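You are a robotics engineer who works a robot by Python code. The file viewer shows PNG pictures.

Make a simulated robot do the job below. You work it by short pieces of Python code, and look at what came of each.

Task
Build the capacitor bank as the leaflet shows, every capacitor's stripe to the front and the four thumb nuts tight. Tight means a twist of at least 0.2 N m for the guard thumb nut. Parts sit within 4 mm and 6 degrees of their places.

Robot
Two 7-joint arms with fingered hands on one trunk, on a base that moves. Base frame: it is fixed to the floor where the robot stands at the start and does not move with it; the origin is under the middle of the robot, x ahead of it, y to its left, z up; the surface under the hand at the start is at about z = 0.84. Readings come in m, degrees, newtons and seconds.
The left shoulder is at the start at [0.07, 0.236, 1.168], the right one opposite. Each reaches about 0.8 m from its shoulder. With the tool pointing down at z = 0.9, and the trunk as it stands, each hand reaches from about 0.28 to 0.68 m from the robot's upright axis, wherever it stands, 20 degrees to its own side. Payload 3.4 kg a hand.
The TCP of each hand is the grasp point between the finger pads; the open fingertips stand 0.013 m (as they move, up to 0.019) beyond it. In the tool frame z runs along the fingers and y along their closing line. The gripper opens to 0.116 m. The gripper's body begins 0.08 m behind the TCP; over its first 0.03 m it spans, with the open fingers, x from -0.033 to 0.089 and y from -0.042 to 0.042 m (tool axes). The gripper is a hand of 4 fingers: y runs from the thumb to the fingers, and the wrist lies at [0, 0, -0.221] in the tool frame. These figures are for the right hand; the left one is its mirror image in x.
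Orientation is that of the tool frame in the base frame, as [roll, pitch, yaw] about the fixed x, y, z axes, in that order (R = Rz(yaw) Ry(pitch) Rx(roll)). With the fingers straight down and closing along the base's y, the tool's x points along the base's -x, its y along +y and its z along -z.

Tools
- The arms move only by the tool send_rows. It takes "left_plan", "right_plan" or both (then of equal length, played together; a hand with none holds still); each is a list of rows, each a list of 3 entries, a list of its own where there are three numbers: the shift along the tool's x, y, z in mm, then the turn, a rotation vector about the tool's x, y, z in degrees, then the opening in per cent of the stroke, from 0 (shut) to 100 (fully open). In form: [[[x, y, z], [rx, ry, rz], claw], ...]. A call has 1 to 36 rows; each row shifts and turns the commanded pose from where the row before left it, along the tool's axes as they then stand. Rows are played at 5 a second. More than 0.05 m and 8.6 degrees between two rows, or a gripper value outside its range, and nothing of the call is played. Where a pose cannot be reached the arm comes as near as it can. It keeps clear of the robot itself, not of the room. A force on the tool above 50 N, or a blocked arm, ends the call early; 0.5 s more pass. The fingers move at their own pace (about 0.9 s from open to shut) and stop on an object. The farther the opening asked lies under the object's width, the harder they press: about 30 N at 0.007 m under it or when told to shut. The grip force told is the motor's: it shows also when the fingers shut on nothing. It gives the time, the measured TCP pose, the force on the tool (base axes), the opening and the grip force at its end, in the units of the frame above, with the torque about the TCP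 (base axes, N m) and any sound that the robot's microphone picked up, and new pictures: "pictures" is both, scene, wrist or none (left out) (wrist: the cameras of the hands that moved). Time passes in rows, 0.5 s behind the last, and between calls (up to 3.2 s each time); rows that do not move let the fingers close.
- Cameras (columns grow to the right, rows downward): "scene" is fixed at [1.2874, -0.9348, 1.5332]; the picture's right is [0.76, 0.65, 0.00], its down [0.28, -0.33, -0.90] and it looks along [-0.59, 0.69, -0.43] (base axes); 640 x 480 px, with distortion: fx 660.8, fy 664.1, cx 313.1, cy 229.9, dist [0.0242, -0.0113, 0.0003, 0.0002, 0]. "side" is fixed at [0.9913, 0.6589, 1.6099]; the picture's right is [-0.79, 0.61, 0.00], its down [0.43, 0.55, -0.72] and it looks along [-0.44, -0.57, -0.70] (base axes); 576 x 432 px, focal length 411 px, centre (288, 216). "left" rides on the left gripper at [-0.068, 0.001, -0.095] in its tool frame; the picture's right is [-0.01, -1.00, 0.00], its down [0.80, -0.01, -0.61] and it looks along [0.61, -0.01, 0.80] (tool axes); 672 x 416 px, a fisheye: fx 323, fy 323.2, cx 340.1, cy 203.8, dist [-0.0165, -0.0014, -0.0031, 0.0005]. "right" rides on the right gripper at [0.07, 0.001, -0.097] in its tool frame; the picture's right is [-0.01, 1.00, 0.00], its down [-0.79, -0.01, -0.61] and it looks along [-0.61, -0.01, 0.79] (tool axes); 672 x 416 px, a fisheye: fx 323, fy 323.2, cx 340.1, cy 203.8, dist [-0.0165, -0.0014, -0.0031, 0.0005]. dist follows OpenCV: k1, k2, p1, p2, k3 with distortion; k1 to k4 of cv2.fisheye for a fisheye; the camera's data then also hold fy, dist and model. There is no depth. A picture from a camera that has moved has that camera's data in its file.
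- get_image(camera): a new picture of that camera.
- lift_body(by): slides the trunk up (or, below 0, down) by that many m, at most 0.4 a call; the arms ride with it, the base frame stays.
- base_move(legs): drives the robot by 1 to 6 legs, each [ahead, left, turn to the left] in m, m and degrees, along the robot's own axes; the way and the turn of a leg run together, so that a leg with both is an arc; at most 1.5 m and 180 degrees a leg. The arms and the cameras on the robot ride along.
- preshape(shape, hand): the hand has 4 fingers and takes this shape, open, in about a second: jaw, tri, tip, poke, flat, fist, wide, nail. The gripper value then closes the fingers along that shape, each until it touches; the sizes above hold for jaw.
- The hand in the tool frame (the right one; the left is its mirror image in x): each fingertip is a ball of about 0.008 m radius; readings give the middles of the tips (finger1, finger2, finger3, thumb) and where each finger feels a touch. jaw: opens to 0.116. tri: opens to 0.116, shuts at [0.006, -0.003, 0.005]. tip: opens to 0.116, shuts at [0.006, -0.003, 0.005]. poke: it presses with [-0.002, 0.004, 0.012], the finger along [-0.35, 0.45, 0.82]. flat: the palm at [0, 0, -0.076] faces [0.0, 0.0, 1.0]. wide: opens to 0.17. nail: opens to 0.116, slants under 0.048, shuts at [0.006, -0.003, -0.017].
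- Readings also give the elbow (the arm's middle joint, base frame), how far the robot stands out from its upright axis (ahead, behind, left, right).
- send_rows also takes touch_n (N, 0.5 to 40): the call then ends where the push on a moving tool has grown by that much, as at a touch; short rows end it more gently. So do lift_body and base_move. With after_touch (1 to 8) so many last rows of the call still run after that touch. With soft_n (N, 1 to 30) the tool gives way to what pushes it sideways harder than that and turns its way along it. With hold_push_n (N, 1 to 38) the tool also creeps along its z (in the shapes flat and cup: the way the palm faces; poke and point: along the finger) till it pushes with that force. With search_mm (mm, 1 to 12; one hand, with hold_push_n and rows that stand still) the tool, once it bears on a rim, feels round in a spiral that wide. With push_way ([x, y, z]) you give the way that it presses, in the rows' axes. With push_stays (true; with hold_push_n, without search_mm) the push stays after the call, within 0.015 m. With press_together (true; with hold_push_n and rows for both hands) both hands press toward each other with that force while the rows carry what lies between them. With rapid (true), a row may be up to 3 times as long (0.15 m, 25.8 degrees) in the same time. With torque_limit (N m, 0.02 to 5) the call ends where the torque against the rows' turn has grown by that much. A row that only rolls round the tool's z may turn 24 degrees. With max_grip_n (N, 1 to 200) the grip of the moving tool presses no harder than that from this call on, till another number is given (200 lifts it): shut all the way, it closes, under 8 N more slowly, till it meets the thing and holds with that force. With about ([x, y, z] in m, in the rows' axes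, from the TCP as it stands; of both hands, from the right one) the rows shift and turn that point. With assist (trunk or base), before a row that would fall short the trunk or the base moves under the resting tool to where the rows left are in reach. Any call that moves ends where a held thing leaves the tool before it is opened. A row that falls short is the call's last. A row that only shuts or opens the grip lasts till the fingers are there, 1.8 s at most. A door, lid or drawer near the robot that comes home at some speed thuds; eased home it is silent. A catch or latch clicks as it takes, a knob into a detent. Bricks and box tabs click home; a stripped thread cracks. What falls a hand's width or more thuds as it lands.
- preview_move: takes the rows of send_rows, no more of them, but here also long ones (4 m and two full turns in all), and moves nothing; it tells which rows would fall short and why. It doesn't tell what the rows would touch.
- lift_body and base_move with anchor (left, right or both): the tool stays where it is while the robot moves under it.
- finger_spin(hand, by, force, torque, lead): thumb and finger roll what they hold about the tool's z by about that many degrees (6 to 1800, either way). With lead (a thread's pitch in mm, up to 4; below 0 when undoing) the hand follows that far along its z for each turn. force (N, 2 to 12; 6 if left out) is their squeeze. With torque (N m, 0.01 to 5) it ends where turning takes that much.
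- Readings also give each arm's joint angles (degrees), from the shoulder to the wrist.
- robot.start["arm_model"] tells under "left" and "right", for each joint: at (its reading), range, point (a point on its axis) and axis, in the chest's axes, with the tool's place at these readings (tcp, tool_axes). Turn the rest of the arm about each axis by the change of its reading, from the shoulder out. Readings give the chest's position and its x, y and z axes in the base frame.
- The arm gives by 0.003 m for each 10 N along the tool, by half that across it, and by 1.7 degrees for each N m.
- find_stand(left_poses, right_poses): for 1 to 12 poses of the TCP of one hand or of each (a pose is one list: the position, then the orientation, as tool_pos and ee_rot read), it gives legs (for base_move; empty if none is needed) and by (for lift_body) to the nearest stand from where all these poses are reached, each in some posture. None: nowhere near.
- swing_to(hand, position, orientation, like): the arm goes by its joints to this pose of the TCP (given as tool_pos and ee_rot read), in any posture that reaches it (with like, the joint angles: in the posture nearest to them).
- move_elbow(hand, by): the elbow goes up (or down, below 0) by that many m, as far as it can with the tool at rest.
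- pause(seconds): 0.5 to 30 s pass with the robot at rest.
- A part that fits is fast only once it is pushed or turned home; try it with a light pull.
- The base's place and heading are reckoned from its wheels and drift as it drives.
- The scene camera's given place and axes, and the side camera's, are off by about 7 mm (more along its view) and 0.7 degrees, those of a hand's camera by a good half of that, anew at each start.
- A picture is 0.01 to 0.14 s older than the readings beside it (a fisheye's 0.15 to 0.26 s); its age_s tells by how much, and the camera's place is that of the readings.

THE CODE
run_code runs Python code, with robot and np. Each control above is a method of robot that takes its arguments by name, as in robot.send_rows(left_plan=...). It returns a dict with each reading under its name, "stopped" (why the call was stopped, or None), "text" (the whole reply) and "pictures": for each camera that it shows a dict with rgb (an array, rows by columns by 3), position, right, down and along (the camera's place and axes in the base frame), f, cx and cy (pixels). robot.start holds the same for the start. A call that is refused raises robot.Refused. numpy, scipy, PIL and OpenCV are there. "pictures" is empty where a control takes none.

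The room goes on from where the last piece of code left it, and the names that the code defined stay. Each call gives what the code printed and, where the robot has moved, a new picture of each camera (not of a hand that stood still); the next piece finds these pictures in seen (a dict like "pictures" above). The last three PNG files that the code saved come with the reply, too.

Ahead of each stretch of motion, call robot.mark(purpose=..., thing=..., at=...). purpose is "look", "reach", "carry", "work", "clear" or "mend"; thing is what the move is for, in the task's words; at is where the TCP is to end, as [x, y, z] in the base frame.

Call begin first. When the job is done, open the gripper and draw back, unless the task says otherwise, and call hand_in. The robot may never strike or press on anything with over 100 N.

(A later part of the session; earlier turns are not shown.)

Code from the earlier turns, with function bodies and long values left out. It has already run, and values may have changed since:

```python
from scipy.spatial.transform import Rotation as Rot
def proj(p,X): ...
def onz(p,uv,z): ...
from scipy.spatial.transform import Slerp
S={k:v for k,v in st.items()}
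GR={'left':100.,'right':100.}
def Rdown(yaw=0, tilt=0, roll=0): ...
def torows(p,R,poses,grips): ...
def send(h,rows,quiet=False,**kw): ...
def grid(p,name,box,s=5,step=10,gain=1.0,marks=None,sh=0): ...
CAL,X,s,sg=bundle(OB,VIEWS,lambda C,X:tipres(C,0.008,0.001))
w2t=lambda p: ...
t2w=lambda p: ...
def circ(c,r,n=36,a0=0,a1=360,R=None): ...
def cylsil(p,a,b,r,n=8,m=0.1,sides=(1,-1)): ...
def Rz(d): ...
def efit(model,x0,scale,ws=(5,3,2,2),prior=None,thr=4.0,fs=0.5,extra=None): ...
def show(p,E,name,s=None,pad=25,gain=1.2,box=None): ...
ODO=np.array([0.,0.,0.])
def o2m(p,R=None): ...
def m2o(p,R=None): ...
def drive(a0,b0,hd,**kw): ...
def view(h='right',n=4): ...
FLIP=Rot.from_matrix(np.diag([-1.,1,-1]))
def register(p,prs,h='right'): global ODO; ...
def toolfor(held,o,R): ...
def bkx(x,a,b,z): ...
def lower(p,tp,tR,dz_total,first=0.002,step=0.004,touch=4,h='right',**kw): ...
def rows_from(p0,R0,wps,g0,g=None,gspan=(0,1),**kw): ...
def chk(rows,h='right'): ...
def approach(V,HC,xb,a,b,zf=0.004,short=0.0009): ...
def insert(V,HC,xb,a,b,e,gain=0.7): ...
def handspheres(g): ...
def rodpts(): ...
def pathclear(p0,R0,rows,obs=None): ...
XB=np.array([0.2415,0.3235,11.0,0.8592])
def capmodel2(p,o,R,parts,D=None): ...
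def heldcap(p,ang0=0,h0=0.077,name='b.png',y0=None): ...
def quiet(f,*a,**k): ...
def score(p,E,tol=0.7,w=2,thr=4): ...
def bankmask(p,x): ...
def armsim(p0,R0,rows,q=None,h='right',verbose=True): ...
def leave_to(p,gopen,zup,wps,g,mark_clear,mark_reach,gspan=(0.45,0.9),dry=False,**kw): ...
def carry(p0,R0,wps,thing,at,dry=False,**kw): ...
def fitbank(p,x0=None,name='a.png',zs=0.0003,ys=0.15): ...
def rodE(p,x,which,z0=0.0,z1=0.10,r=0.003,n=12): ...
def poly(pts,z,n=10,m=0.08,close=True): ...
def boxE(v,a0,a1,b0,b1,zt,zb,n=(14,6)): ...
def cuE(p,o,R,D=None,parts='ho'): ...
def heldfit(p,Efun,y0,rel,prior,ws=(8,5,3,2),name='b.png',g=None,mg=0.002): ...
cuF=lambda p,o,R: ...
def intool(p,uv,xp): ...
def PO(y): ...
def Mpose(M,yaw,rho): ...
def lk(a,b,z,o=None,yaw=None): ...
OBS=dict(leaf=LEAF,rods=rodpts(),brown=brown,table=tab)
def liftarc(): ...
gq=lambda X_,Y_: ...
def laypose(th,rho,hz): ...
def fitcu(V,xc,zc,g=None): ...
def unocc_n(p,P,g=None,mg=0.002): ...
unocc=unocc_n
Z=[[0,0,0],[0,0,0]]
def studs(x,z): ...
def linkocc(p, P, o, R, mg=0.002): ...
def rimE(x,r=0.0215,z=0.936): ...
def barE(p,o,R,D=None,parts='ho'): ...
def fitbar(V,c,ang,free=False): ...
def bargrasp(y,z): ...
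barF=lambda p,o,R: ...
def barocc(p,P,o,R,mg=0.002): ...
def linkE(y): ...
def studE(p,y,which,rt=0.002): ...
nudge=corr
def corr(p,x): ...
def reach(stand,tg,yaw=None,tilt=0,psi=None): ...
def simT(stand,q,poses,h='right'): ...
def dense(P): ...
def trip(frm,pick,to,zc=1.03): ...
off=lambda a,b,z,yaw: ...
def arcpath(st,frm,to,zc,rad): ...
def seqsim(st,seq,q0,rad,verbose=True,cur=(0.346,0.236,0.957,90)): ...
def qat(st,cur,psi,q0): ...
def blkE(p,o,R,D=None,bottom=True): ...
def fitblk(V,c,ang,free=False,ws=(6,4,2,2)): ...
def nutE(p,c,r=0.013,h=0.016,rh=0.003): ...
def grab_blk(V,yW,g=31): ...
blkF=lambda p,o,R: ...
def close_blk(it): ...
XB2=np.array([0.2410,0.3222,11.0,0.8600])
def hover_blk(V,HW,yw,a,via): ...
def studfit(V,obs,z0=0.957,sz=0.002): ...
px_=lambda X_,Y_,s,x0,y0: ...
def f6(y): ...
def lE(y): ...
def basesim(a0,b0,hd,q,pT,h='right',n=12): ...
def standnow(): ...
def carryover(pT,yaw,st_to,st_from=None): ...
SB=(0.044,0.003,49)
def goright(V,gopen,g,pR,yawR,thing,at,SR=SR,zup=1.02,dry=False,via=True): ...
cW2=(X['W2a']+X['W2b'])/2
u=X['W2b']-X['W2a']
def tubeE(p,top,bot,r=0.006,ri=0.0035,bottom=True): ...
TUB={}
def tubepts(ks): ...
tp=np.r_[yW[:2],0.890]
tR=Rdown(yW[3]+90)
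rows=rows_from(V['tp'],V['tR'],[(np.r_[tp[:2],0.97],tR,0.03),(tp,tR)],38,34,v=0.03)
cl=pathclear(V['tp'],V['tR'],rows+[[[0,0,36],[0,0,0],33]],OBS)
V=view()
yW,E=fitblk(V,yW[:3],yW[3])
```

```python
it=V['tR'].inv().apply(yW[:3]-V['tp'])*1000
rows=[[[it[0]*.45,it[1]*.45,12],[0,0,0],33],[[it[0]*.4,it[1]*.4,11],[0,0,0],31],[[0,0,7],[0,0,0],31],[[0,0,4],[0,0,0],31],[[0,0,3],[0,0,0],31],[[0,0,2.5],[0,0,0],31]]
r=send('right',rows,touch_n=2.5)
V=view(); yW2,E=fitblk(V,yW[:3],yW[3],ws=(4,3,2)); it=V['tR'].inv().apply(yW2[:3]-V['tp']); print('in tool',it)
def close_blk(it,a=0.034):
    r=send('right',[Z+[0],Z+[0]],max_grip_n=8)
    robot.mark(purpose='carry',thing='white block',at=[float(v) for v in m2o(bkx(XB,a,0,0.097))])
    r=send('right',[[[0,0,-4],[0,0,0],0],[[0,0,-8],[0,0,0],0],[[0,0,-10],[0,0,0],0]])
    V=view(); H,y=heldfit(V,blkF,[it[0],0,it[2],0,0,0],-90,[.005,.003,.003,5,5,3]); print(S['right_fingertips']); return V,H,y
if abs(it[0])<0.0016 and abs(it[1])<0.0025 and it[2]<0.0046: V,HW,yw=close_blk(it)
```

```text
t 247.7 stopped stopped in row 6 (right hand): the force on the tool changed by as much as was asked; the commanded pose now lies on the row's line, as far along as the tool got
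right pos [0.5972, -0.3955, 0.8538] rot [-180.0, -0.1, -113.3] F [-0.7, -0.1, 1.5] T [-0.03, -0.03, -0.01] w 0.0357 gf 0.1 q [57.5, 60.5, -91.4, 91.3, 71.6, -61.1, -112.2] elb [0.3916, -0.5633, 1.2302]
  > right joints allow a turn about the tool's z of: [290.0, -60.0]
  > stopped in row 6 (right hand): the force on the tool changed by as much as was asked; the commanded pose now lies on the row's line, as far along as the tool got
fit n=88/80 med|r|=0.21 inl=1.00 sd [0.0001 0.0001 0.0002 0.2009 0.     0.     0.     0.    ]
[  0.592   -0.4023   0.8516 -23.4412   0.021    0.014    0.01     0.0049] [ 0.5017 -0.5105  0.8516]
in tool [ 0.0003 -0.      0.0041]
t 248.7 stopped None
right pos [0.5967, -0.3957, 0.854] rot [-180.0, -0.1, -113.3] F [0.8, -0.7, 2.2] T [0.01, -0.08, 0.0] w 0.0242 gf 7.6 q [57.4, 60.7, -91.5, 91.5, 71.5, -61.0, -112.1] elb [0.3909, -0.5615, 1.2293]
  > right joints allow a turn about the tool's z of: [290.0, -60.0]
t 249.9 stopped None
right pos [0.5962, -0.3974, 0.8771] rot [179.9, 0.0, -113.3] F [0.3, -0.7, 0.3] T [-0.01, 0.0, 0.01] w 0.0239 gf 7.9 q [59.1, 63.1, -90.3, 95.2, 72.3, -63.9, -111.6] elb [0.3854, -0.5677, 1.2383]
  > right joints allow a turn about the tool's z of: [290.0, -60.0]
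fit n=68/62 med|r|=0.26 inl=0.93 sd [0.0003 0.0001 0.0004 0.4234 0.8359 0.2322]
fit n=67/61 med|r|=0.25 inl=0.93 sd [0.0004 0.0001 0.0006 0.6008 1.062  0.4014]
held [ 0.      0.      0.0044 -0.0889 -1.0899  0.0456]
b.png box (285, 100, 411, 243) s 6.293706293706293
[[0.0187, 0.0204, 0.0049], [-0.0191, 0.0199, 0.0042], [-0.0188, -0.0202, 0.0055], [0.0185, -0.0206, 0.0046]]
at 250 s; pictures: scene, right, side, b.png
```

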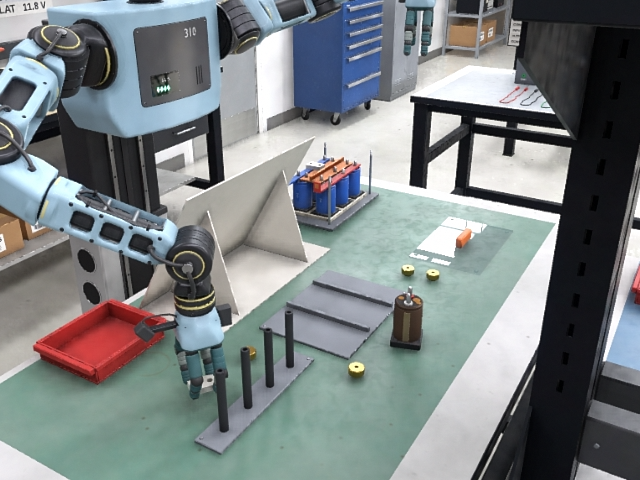

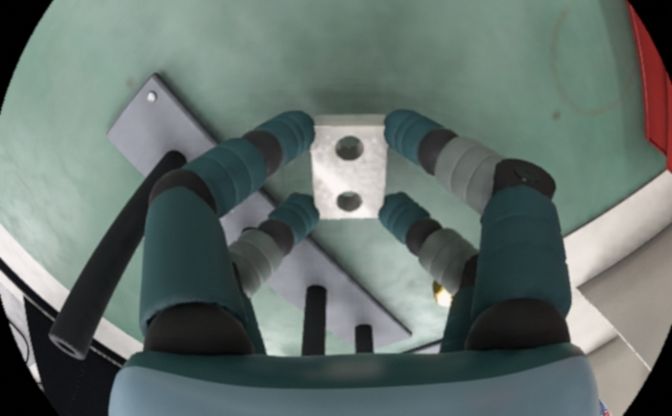

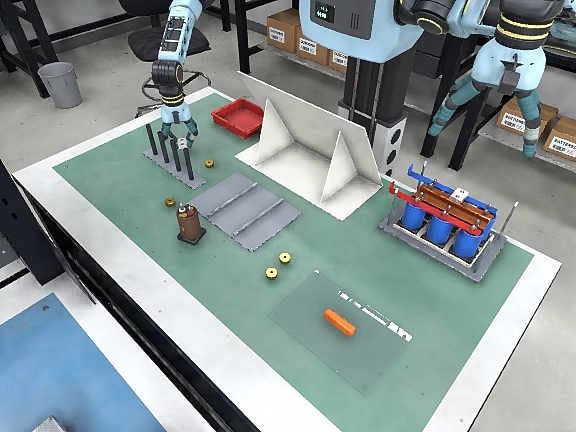

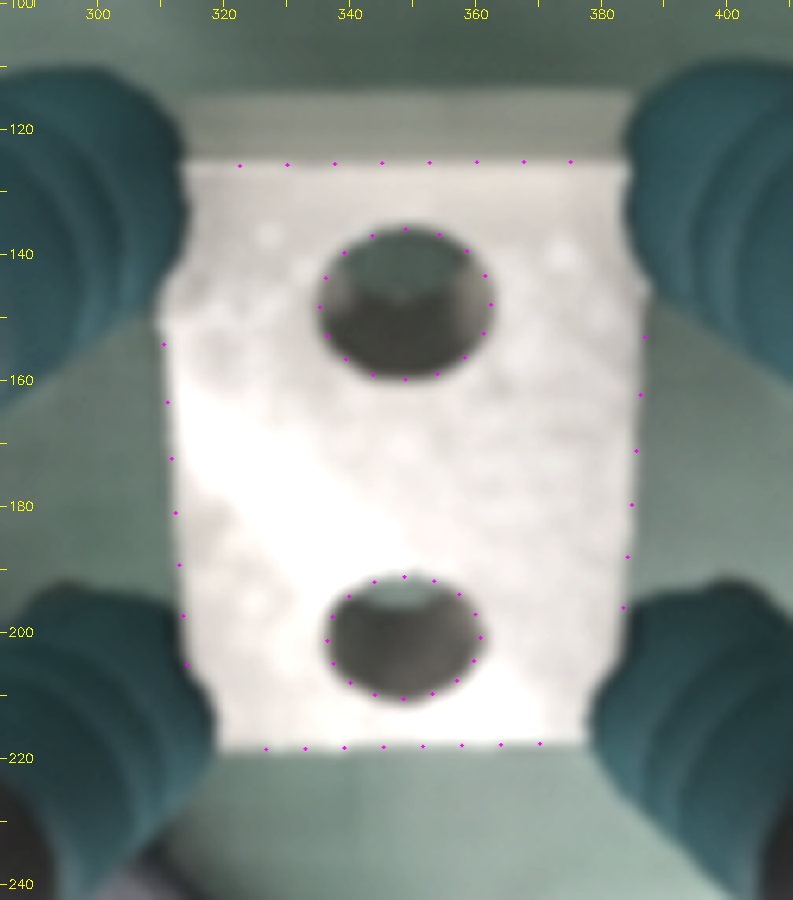

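```python
KOD=-0.0153
def drive2(a0,b0,hd):
    global ODO
    x0,y0,h0=S['robot x, y, heading']; h0m=h0+ODO[2]-11.3
    hd_c=h0m+(hd-h0m)/(1+KOD+0.015)
    r=drive(a0,b0,hd_c); x,y,h=S['robot x, y, heading']; pm=o2m([x,y,0]); ODO=ODO.copy(); ODO[2]+=KOD*(h-h0); ODO[:2]+=(pm-o2m([x,y,0]))[:2]; print('ODO',ODO,standnow()); return r
def goback(V,zup,SB=SB,dry=False,wps=None):
    rows=rows_from(V['tp'],V['tR'],wps or [(np.r_[V['tp'][:2],zup],V['tR'])],GR['right'],v=0.04,w=8.2); chk(rows); cl=pathclear(V['tp'],V['tR'],rows,OBS); ac,q=armsim(V['tp'],V['tR'],rows); bc=basesim(*SB,q,None)
    if dry: return q
    assert ac>0.02 and bc>0.03
    r=send('right',rows)
    if not r['stopped']: r=drive2(*SB)
    return r
r=goback(V,1.02)
V=view(); HW,yw=heldfit(V,blkF,yw,-90,[.005,.003,.003,5,5,3],name=None); grid(V,'a.png',(0,0,672,416),s=2,step=20,marks=proj(V,np.array([X[k] for k in('N1','N2','GFR','GFL','GBR','GBL')])))
```

```text
clearance mm,row,sphere {'leaf': (127, 0, 27), 'rods': (626, 2, 9), 'brown': (283, 0, 30), 'table': (180, 0, 9), 'tubes': (23, 0, 3)}
arm clearance mm 132 row 0 Dmax 0.421 q end [  72.   73.  -82.  110.   82.  -83. -111.] psi 1 elbow [ 0.2368 -0.657   1.2843]
drive: leaflet clearance 121 tcp path [[0.496, -0.515, 1.02], [0.573, -0.357, 1.02], [0.609, -0.184, 1.02], [0.602, -0.008, 1.02]] [0.573 0.106 1.02 ] column a max 0.095
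t 251.7 stopped None
right pos [0.5955, -0.3971, 1.0167] rot [179.9, -0.1, -113.3] F [0.1, -1.0, -0.2] T [0.0, -0.02, -0.01] w 0.0239 gf 7.9 q [69.6, 72.8, -80.7, 109.8, 80.9, -82.4, -110.8] elb [0.3658, -0.596, 1.2828]
  > right joints allow a turn about the tool's z of: [280.0, -60.0]
t 254.6 stopped None
leg [0.0235 0.1748] 52.00576340004467 now [0.0425 0.0036 0.    ] 49.20983832897534 [0.495, 0.263, 0.579, 0.556] [0.0423, 0.015, 1.3152]
right pos [0.5377, 0.2307, 1.0165] rot [180.0, 0.0, -61.1] F [0.4, -0.1, -0.9] T [0.0, 0.05, 0.0] w 0.0238 gf 8.1 q [69.6, 72.8, -80.7, 109.8, 80.9, -82.5, -110.8] elb [0.5504, -0.0762, 1.2843]
ODO [-0.0006  0.0006 -1.2888] (np.float64(0.04248917609573119), np.float64(0.003606090533575906), np.float64(48.41117832897534), 1.3152)
fit n=64/58 med|r|=0.24 inl=0.95 sd [0.0003 0.     0.0004 0.4516 0.8516 0.2298]
fit n=65/59 med|r|=0.22 inl=0.95 sd [0.0004 0.0001 0.0007 0.6822 0.9813 0.3067]
held [ 0.0004 -0.0003  0.0039 -0.2722 -0.9509  0.5379]
at 255 s; pictures: scene, right, left, side, a.png
```

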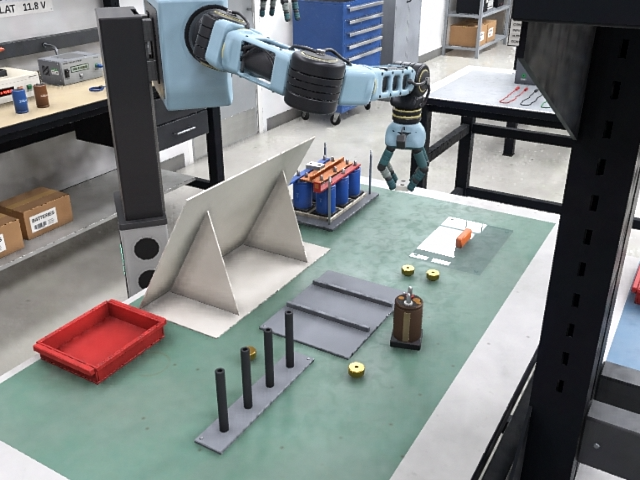

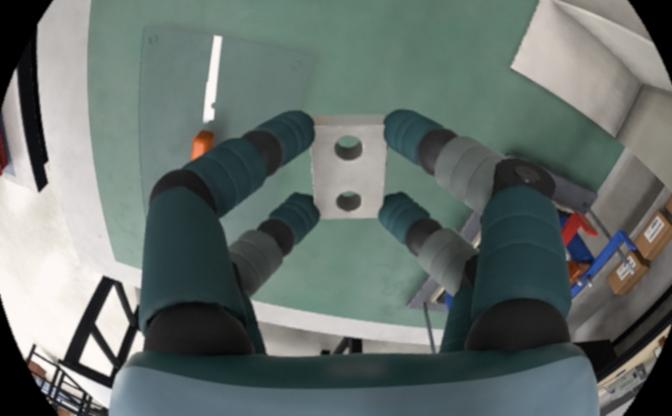

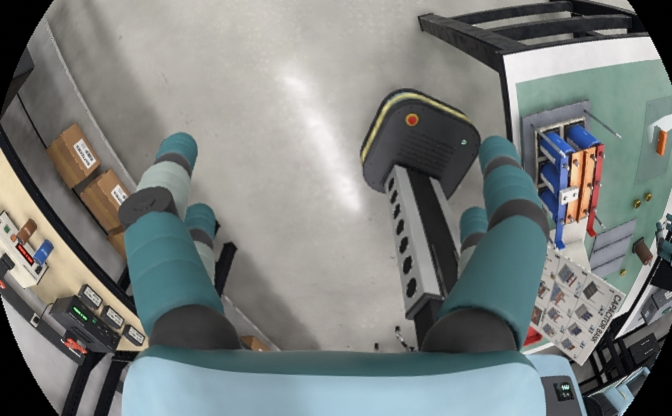

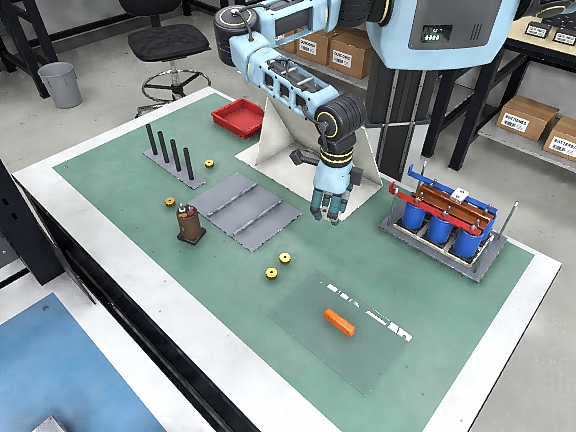

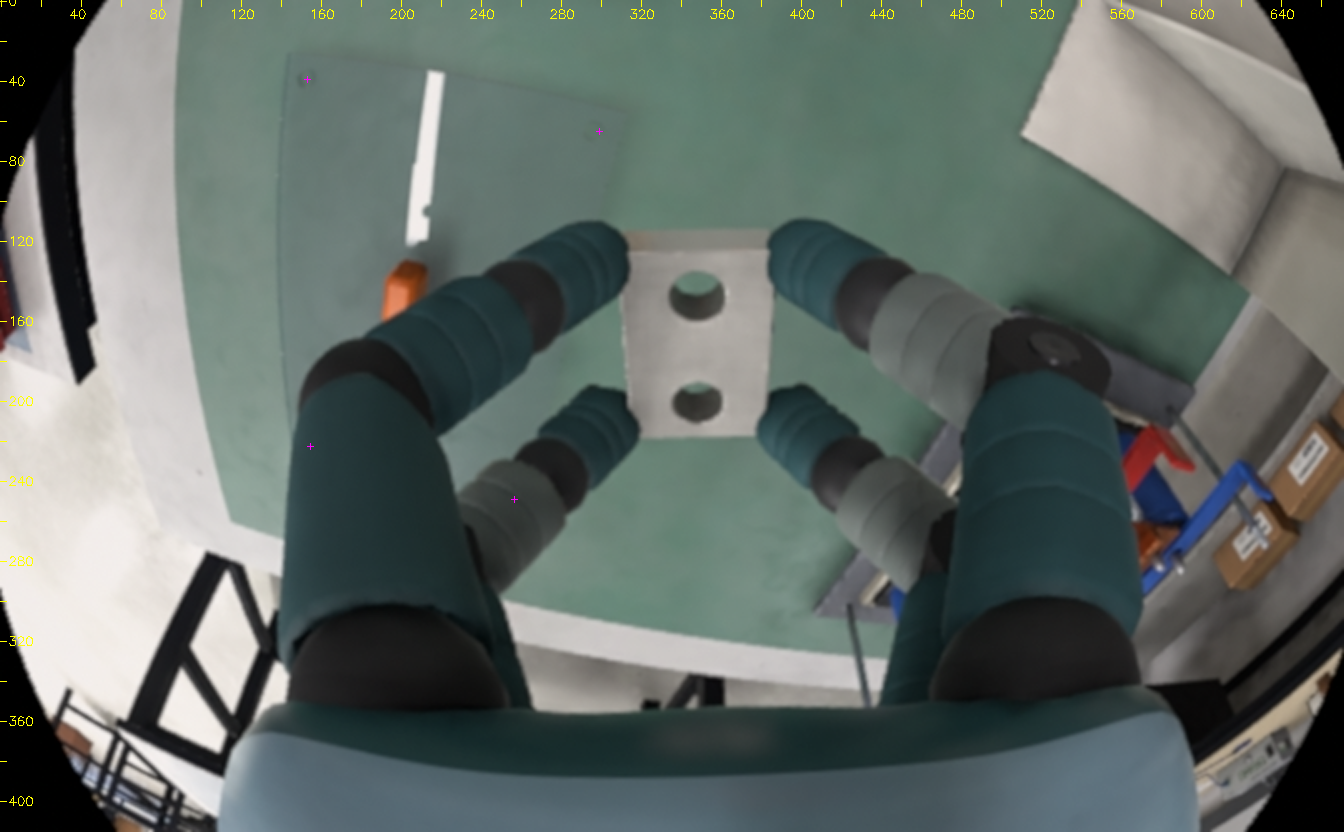

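```python
XB3=np.array([0.2432,0.3226,11.1,0.86])
Hl=(np.array([0.0002,0,0.0041]),FLIP*Rz(-90+0.1))
tp,tR=toolfor(Hl,np.r_[bkx(XB3,0.034,0,0)[:2],0.979],Rz(XB3[2]+90)); print(w2t(tp))
r=carry(V['tp'],V['tR'],[(t2w([0.46,0.22,1.02]),Rdown(160),0.08),(np.r_[tp[:2],1.012],tR,0.025),(tp,tR)],'white block',tp-[0,0,0.025],v=0.04)
V=view(); HW,yw=heldfit(V,blkF,yw,-90,[.005,.003,.003,5,5,3],name=None); grid(V,'a.png',(100,0,600,350),s=2.5,marks=proj(V,studs(XB3,0.955)))
```

```text
[0.3355 0.2686 0.9831]
rows 12
clearance mm,row,sphere {'leaf': (117, 4, 24), 'rods': (79, 11, 21)}
arm clearance mm 86 row 11 Dmax 0.388 q end [  71.   28.  -90.  107.   72.  -87. -141.] psi -10 elbow [0.5041 0.0159 1.2306]
t 257.5 stopped None
right pos [0.2685, 0.3371, 0.9816] rot [179.8, -0.2, 12.3] F [0.2, -0.8, -0.4] T [0.0, 0.03, 0.01] w 0.0238 gf 8.1 q [70.2, 27.6, -89.6, 106.8, 70.5, -86.9, -141.4] elb [0.4835, 0.1229, 1.2318]
  > right joints allow a turn about the tool's z of: [330.0, -30.0]
fit n=65/59 med|r|=0.18 inl=0.98 sd [0.0003 0.     0.0004 0.4307 0.8544 0.2159]
fit n=65/59 med|r|=0.16 inl=0.97 sd [0.0004 0.0001 0.0006 0.6039 0.9527 0.2687]
held [ 0.0005 -0.0002  0.0038 -0.29   -1.0123  0.37  ]
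at 257 s; pictures: scene, right, side, a.png
```

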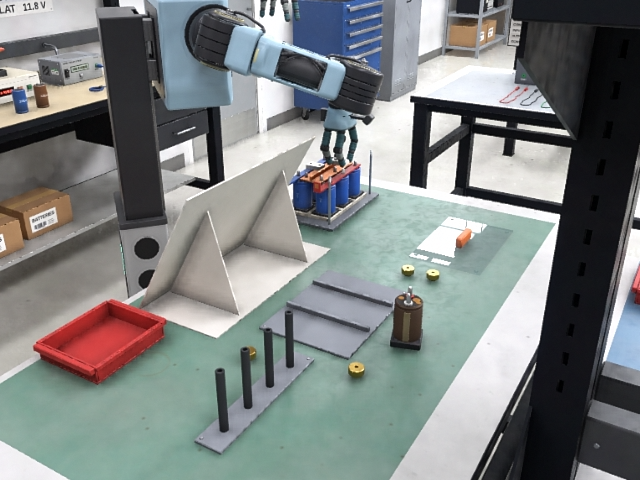

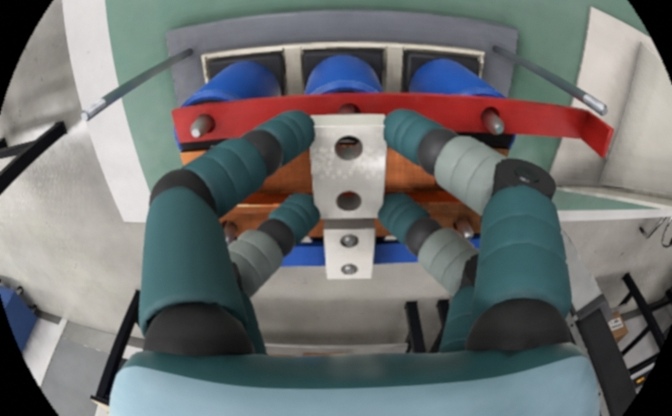

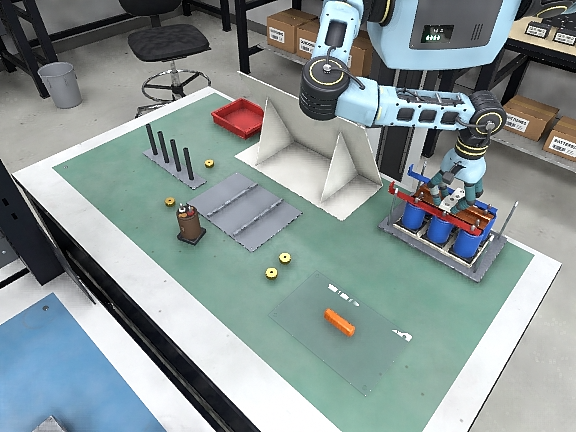

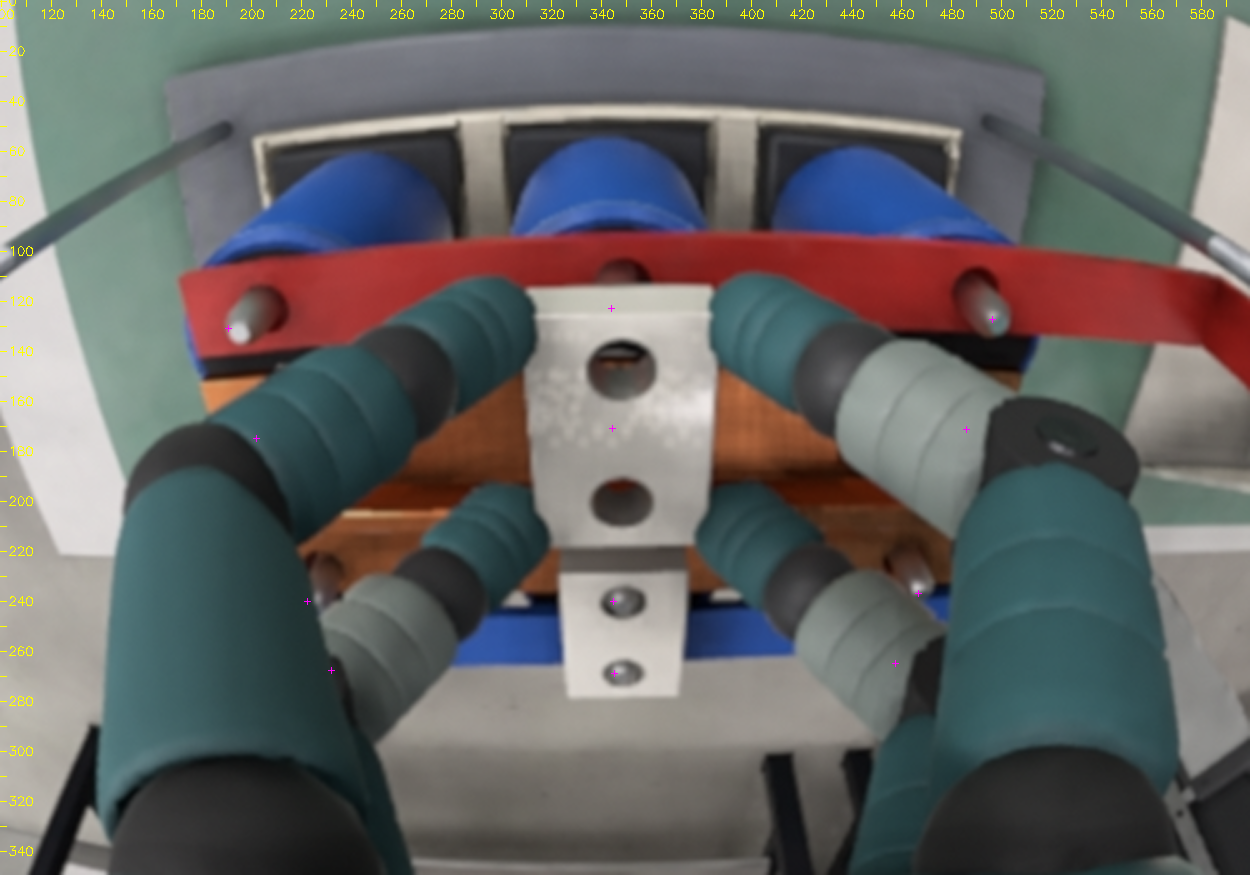

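```python
VB5=V
P=lambda X_,Y_:px_(X_,Y_,2.5,100,0)
obs=[((0.046,0.07),P(238,333)),((0.046,-0.07),P(997,325)),((-0.022,0),P(622,603)),((-0.046,0),P(622,674)),((-0.022,-0.07),P(921,589))]
y0=studfit(V,obs,0.955); xs=np.r_[y0[:2],y0[3],0]
oW=V['tp']+V['tR'].apply([0.0003,-0.0001,0.004]); RW=V['tR']*HW[1]; dd=Rz(-y0[3]).apply(oW-bkx(xs,0.034,0,y0[2])); print(dd,RW.as_euler('xyz',degrees=True))
print('middle hole of red bar',Rz(-y0[3]).apply(np.ravel(onz(V,P(622,262),y0[2]-0.011))-bkx(xs,0.046,0,y0[2])))
assert np.abs(dd[:2]).max()<0.004
tp,tR=nudge(V,oW,Rz(11.1),-0.75*dd[:2],0,0)
robot.mark(purpose='carry',thing='white block',at=[float(v) for v in m2o(tp-[0,0,0.025])])
r=lower(V,tp,tR,dd[2]+0.0035,first=0.003,step=0.004,touch=3)
V=view(); grid(V,'a.png',(200,40,500,300),s=4)
```

```text
tips [ 0.2422  0.3206  0.954  11.2741] [ 0.4 -0.  -0.5 -0.8 -0.2 -0.2 -0.2 -0.1  0.7  1.5 -0.5]
[0.0014 0.0004 0.0242] [ -0.3801  -0.7096 101.2785]
middle hole of red bar [ 0.0053 -0.0005 -0.011 ]
t 259.8 stopped stopped in row 8 (right hand): the force on the tool changed by as much as was asked; the commanded pose now lies on the row's line, as far along as the tool got
right pos [0.2679, 0.3357, 0.9569] rot [179.9, -0.1, 12.3] F [0.2, -0.9, -0.4] T [0.0, 0.05, 0.04] w 0.024 gf 7.9 q [68.0, 27.0, -91.2, 104.9, 68.0, -84.5, -141.8] elb [0.4837, 0.1214, 1.2221]
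  > right joints allow a turn about the tool's z of: [340.0, -30.0]
  > stopped in row 8 (right hand): the force on the tool changed by as much as was asked; the commanded pose now lies on the row's line, as far along as the tool got
sank mm 24.7
at 260 s; pictures: scene, right, side, a.png
```

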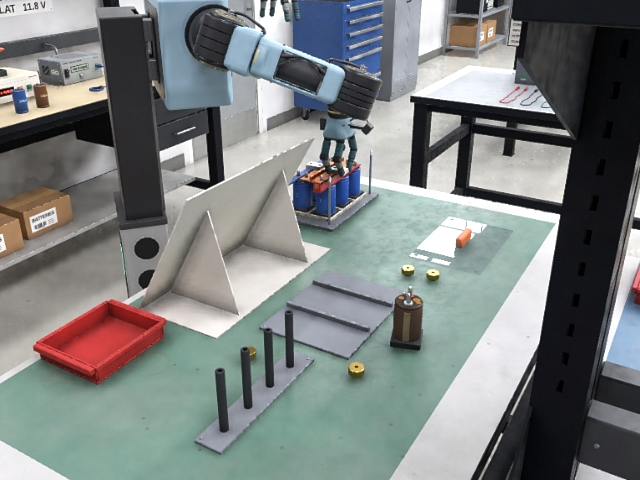

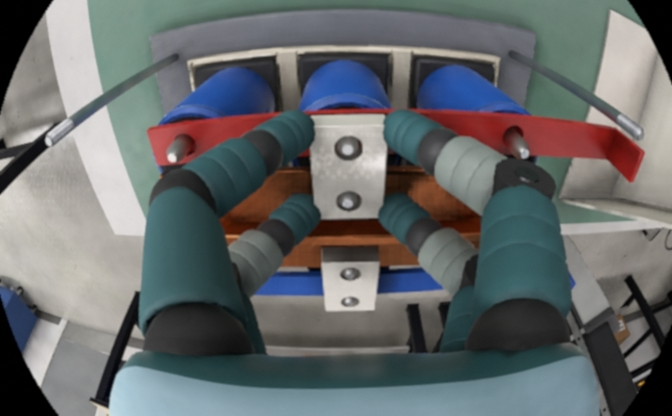

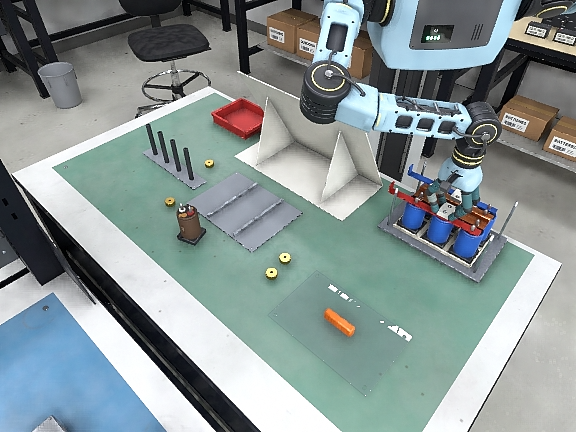

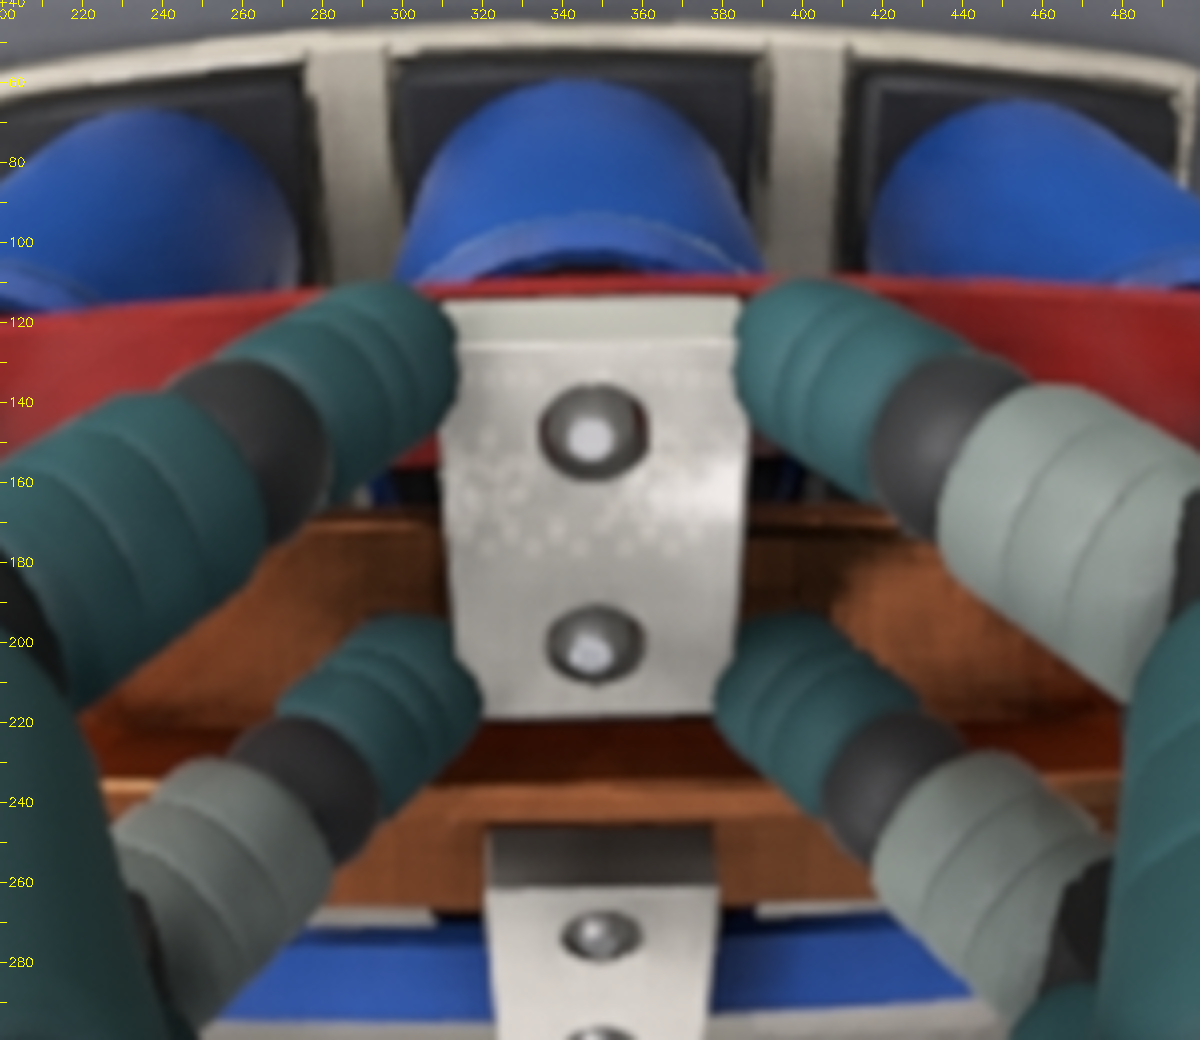

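```python
RT={k:w2t(bkx(XB2,a,b,0))[:2] for k,(a,b) in dict(FR=(-0.071,-0.115),BR=(0.071,-0.115),FL=(-0.071,0.115),BL=(0.071,0.115)).items()}
TT={k:w2t(np.r_[v[:2],0])[:2] for k,v in TUB.items()}
def tubetrips(q,cur,plan):
    for tk,yp,sr,rk,yr in plan:
        pk=off(*TT[tk],1.0,yp); pT,yT=carryover(pk[:3],yp,sr,SB); st=SB+(1.316,); s2=sr+(1.316,)
        q,r1=simT(st,q,dense([cur,(cur[0],cur[1],1.02,cur[3]),(0.46,0.21,1.025,(cur[3]+yT)/2),(*pT,yT)])); qa=q
        q,r2=simT(s2,q,dense([pk,off(*TT[tk],0.945,yp),off(*TT[tk],1.115,yp)])); qb=q
        to=off(*RT[rk],0.955,yr)
        q,r3=simT(st,q,dense([(*pT[:2],1.115,yT),(0.46,0.25,1.115,(yT+yr)/2),(*to[:2],1.115,yr)])); qc=q
        q,r4=simT(st,q,dense([(*to[:2],1.115,yr),to])); cur=to
        print(tk,rk,pT.round(3),round(yT),qa.round(),qb.round(),qc.round(),q.round()); print('    ',*['e%.1f mg%.0f cl%.0f D%.3f |'%r for r in(r1,r2,r3,r4)])
    return q
qe=tubetrips(np.array(S['right_joint angles']),(0.334,0.269,0.957,180),[('T1',30,(0.07,-0.10,5),'FL',90),('T2',20,(0.08,-0.13,0),'BL',90),('T3',-10,(0.09,-0.16,-3),'BR',0),('T4',40,(0.09,-0.18,-5),'FR',180)])
```

```text
T1 FL [0.607 0.179 1.   ] 74 [ 68.  56. -76.  90.  78. -85. -82.] [  78.   57.  -71.   93.   84. -100.  -81.] [ 84.  -9. -79.  70.  81. -99. -53.] [ 70. -10. -91.  63.  71. -83. -57.]
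     e0.0 mg24 cl86 D0.449 | e0.0 mg15 cl95 D0.464 | e0.1 mg13 cl118 D0.506 | e0.0 mg13 cl62 D0.523 |
T2 BL [0.608 0.198 1.   ] 69 [ 72.  53. -82.  86.  80. -84. -77.] [ 83.  54. -77.  89.  86. -98. -76.] [ 87.   5. -81.  67.  84. -97. -70.] [ 73.   3. -90.  59.  75. -81. -74.]
     e0.1 mg14 cl74 D0.516 | e0.0 mg17 cl126 D0.476 | e0.1 mg16 cl135 D0.514 | e0.0 mg23 cl64 D0.531 |
T3 BR [0.622 0.194 1.   ] 42 [ 73.  53. -82.  83.  81. -83. -53.] [ 84.  54. -78.  86.  86. -97. -52.] [ 81.  56. -76. 133.  91. -98.  36.] [ 64.  54. -91. 126.  65. -81.  33.]
     e0.1 mg26 cl79 D0.524 | e0.0 mg18 cl167 D0.484 | e0.0 mg11 cl96 D0.435 | e0.1 mg11 cl45 D0.313 |
T4 FR [0.632 0.195 1.   ] 94 [  76.   52.  -87.   80.   83.  -81. -107.] [  87.   54.  -83.   83.   88.  -95. -106.] [  88.   21.  -83.  138.   93.  -95. -104.] [  74.   21. -109.  130.   63.  -82. -107.]
     e0.0 mg13 cl46 D0.478 | e0.0 mg20 cl196 D0.492 | e0.1 mg6 cl139 D0.447 | e0.1 mg6 cl55 D0.295 |
at 260 s; pictures: none, as the robot has not moved
```

```python
def goright(V,gopen,g,pR,yawR,thing,at,SR=SR,zup=1.02,dry=False,via=True,clear=None):
    pT,yT=carryover(pR,yawR,SR); y0=np.degrees(np.arctan2(*(V['tR'].apply([-1,0,0])[[1,0]]))); y1=yT+11.3; y1=y0+(y1-y0+180)%360-180
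    wps=[(np.r_[V['tp'][:2],zup],V['tR'],0.03)]+([(t2w([0.47,0.23,max(zup,pT[2])+0.005]),Rdown((y0+y1)/2),0.10)] if via is True else via or [])+[(t2w(pT),Rdown(y1))]
    rows=rows_from(V['tp'],V['tR'],wps,gopen,g,(0.4,0.8),w=8.2); chk(rows); cl=pathclear(V['tp'],V['tR'],rows,OBS); ac,q=armsim(V['tp'],V['tR'],rows); print(len(rows),pT,yT)
    bc=basesim(*SR,q,pT)
    if dry: return q
    assert cl['leaf'][0]>20 and ac>0.03 and bc>0.04
    if clear:
        robot.mark(purpose='clear',thing=clear,at=[float(v) for v in m2o(np.r_[V['tp'][:2],zup])]); send('right',[Z+[gopen]],quiet=True)
    robot.mark(purpose='reach',thing=thing,at=[float(v) for v in m2o(at)])
    r=send('right',rows)
    if not r['stopped']: r=drive2(*SR)
    return r
pk=off(*TT['T1'],1.0,30)
r=goright(V,33,24,pk[:3],30,'black tube',t2w([*pk[:2],0.945]),SR=(0.07,-0.10,5),clear='white block')
V=view(); grid(V,'a.png',(0,0,672,416),s=2,step=20,marks=proj(V,np.array([TUB[k][:3] for k in TUB]+[X['N3'],X['N4']])))
```

```text
clearance mm,row,sphere {'leaf': (131, 6, 21), 'rods': (66, 0, 21), 'brown': (331, 15, 28), 'table': (130, 0, 12), 'tubes': (473, 15, 28)}
arm clearance mm 81 row 0 Dmax 0.445 q end [ 67.  58. -76.  91.  78. -85. -82.] psi -5 elbow [ 0.533  -0.1198  1.2544]
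16 [0.6072 0.1741 1.    ] 73.41117832897534
drive: leaflet clearance 86 tcp path [[0.605, 0.166, 1.0], [0.642, 0.021, 1.0], [0.648, -0.128, 1.0], [0.623, -0.275, 1.0]] [ 0.59  -0.369  1.   ] column a max 0.092
t 265.3 stopped None
right pos [0.557, 0.3041, 1.0011] rot [-180.0, 0.2, -93.8] F [-1.1, -0.7, 0.0] T [0.01, -0.01, 0.01] w 0.028 gf 0.1 q [65.7, 56.7, -74.5, 90.0, 76.9, -84.7, -82.9] elb [0.5462, -0.0018, 1.2565]
  > right joints allow a turn about the tool's z of: [260.0, -90.0]
t 267.9 stopped None
leg [-0.0225 -0.1075] -43.424205590652534 now [ 0.0658 -0.0977  0.    ] 4.411178328975343 [0.556, 0.263, 0.581, 0.517] [0.0909, -0.078, 1.3196]
right pos [0.6631, -0.2288, 1.0] rot [-179.9, 0.1, -137.9] F [0.3, 0.3, 0.0] T [-0.01, 0.03, 0.02] w 0.028 gf 0.0 q [65.8, 56.7, -74.5, 90.1, 76.8, -84.8, -82.9] elb [0.441, -0.4439, 1.2542]
ODO [-0.0016 -0.0004 -0.6156] (np.float64(0.06576817673180217), np.float64(-0.09770317917747179), np.float64(5.084378328975344), 1.3196)
at 268 s; pictures: scene, right, left, side, a.png
```

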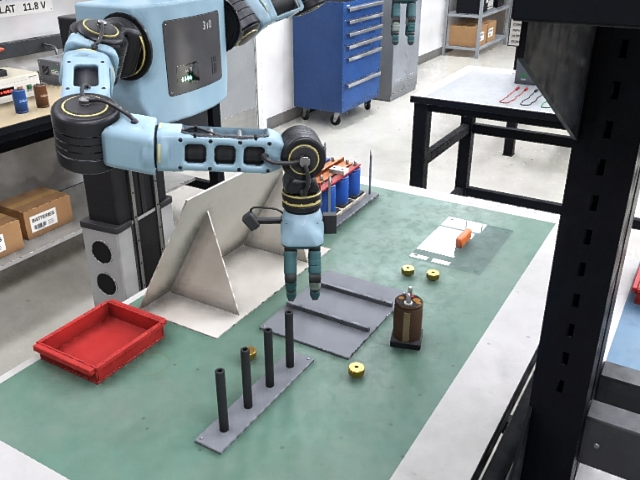

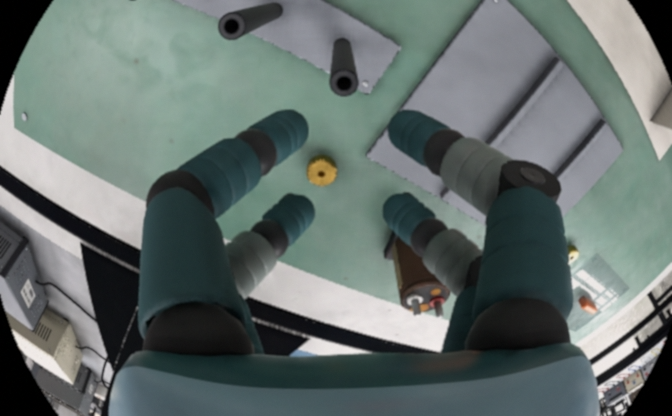

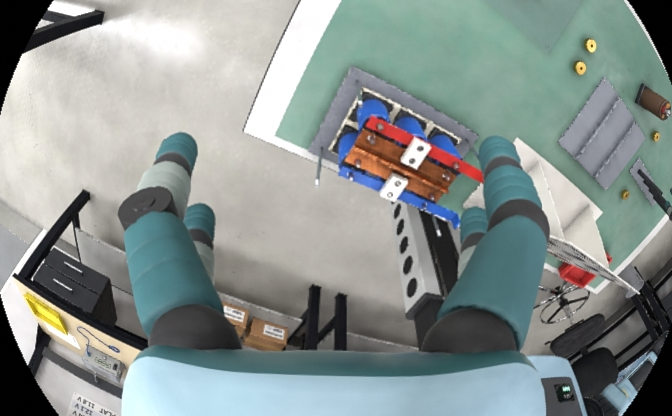

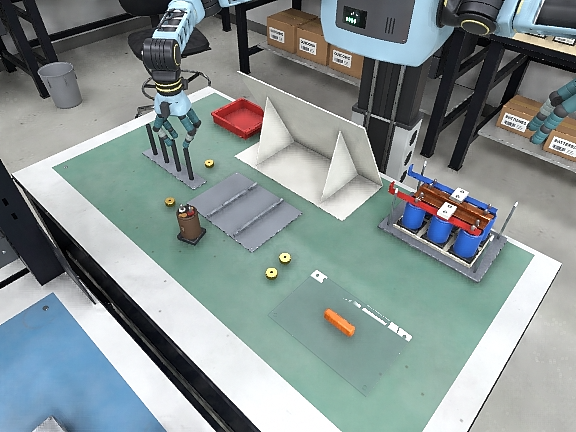

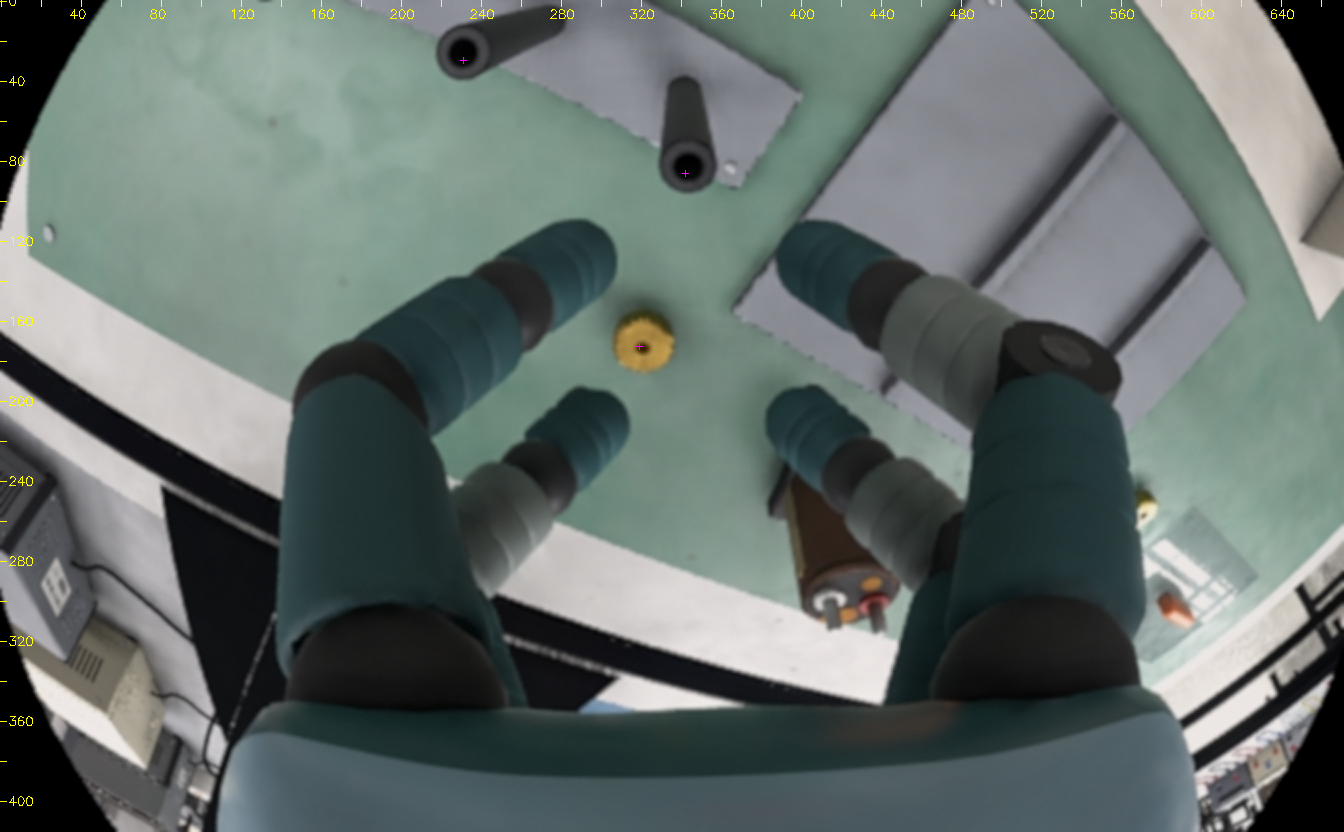

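```python
TR=dict(r=0.0065,ri=0.0036,L=0.1065)
def fittube(V,xy,z=0.9503,free=False,ws=(5,3,2,2),name='a.png'):
    f=lambda y:tubeE(V,y[:3],np.r_[y[:2],y[2]-TR['L']],y[3],y[4])
    y=np.r_[xy,z,TR['r'],TR['ri']]; mk=unocc(V,f(y)); y=efit(lambda y:[(V,f(y)[mk])],y,[1e-3]*5,ws,thr=2.5,prior=[.01,.01,.0015]+([.002,.002] if free else [1e-4,3e-4]))
    print('tube',y,'in tool',V['tR'].inv().apply(y[:3]-V['tp']))
    if name: show(V,f(y)[mk],name)
    return y
y=fittube(V,TUB['T1'][:2],free=True)
def down_tube(V,y,depth=0.010,g=24):
    yaw=np.degrees(np.arctan2(*(V['tR'].apply([-1,0,0])[[1,0]]))); tR=Rdown(yaw)
    tp=y[:3]-tR.apply([0.019,0,0.005-depth]); d=tp-V['tp']; print('move',d)
    ps=[(V['tp']+[d[0]*f*0.92,d[1]*f*0.92,d[2]*k],Slerp([0,1],Rot.concatenate([V['tR'],tR]))(f)) for f,k in((0.45,0.15),(0.9,0.4),(1,0.62),(1,0.8),(1,0.93),(1,0.99))]
    return send('right',torows(V['tp'],V['tR'],ps,[g]*6),touch_n=4)
r=down_tube(V,y)
V=view(); y=fittube(V,y[:2],y[2],free=True,name='b.png')
```

```text
fit n=69/64 med|r|=0.20 inl=0.91 sd [0.0006 0.0006 0.003  0.0002 0.0001]
tube [ 0.641  -0.2537  0.9519  0.0068  0.0035] in tool [ 0.0232 -0.0016  0.0504]
a.png box (303, 12, 382, 121) s 8
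move [-0.0021 -0.0038 -0.0555]
t 270.9 stopped None
right pos [0.6625, -0.234, 0.9472] rot [-179.9, 0.1, -137.9] F [-0.1, 0.9, 0.4] T [-0.02, 0.03, 0.02] w 0.028 gf 0.0 q [60.6, 54.8, -76.1, 85.9, 73.9, -78.2, -84.3] elb [0.4405, -0.4342, 1.2351]
  > right joints allow a turn about the tool's z of: [260.0, -90.0]
fit n=68/64 med|r|=0.34 inl=0.87 sd [0.0004 0.0003 0.0011 0.0001 0.0001]
tube [ 0.6413 -0.2548  0.9509  0.0068  0.0036] in tool [ 0.02    0.0003 -0.0036]
b.png box (304, 29, 396, 180) s 5.960264900662252
at 271 s; pictures: scene, right, side, a.png, b.png
```

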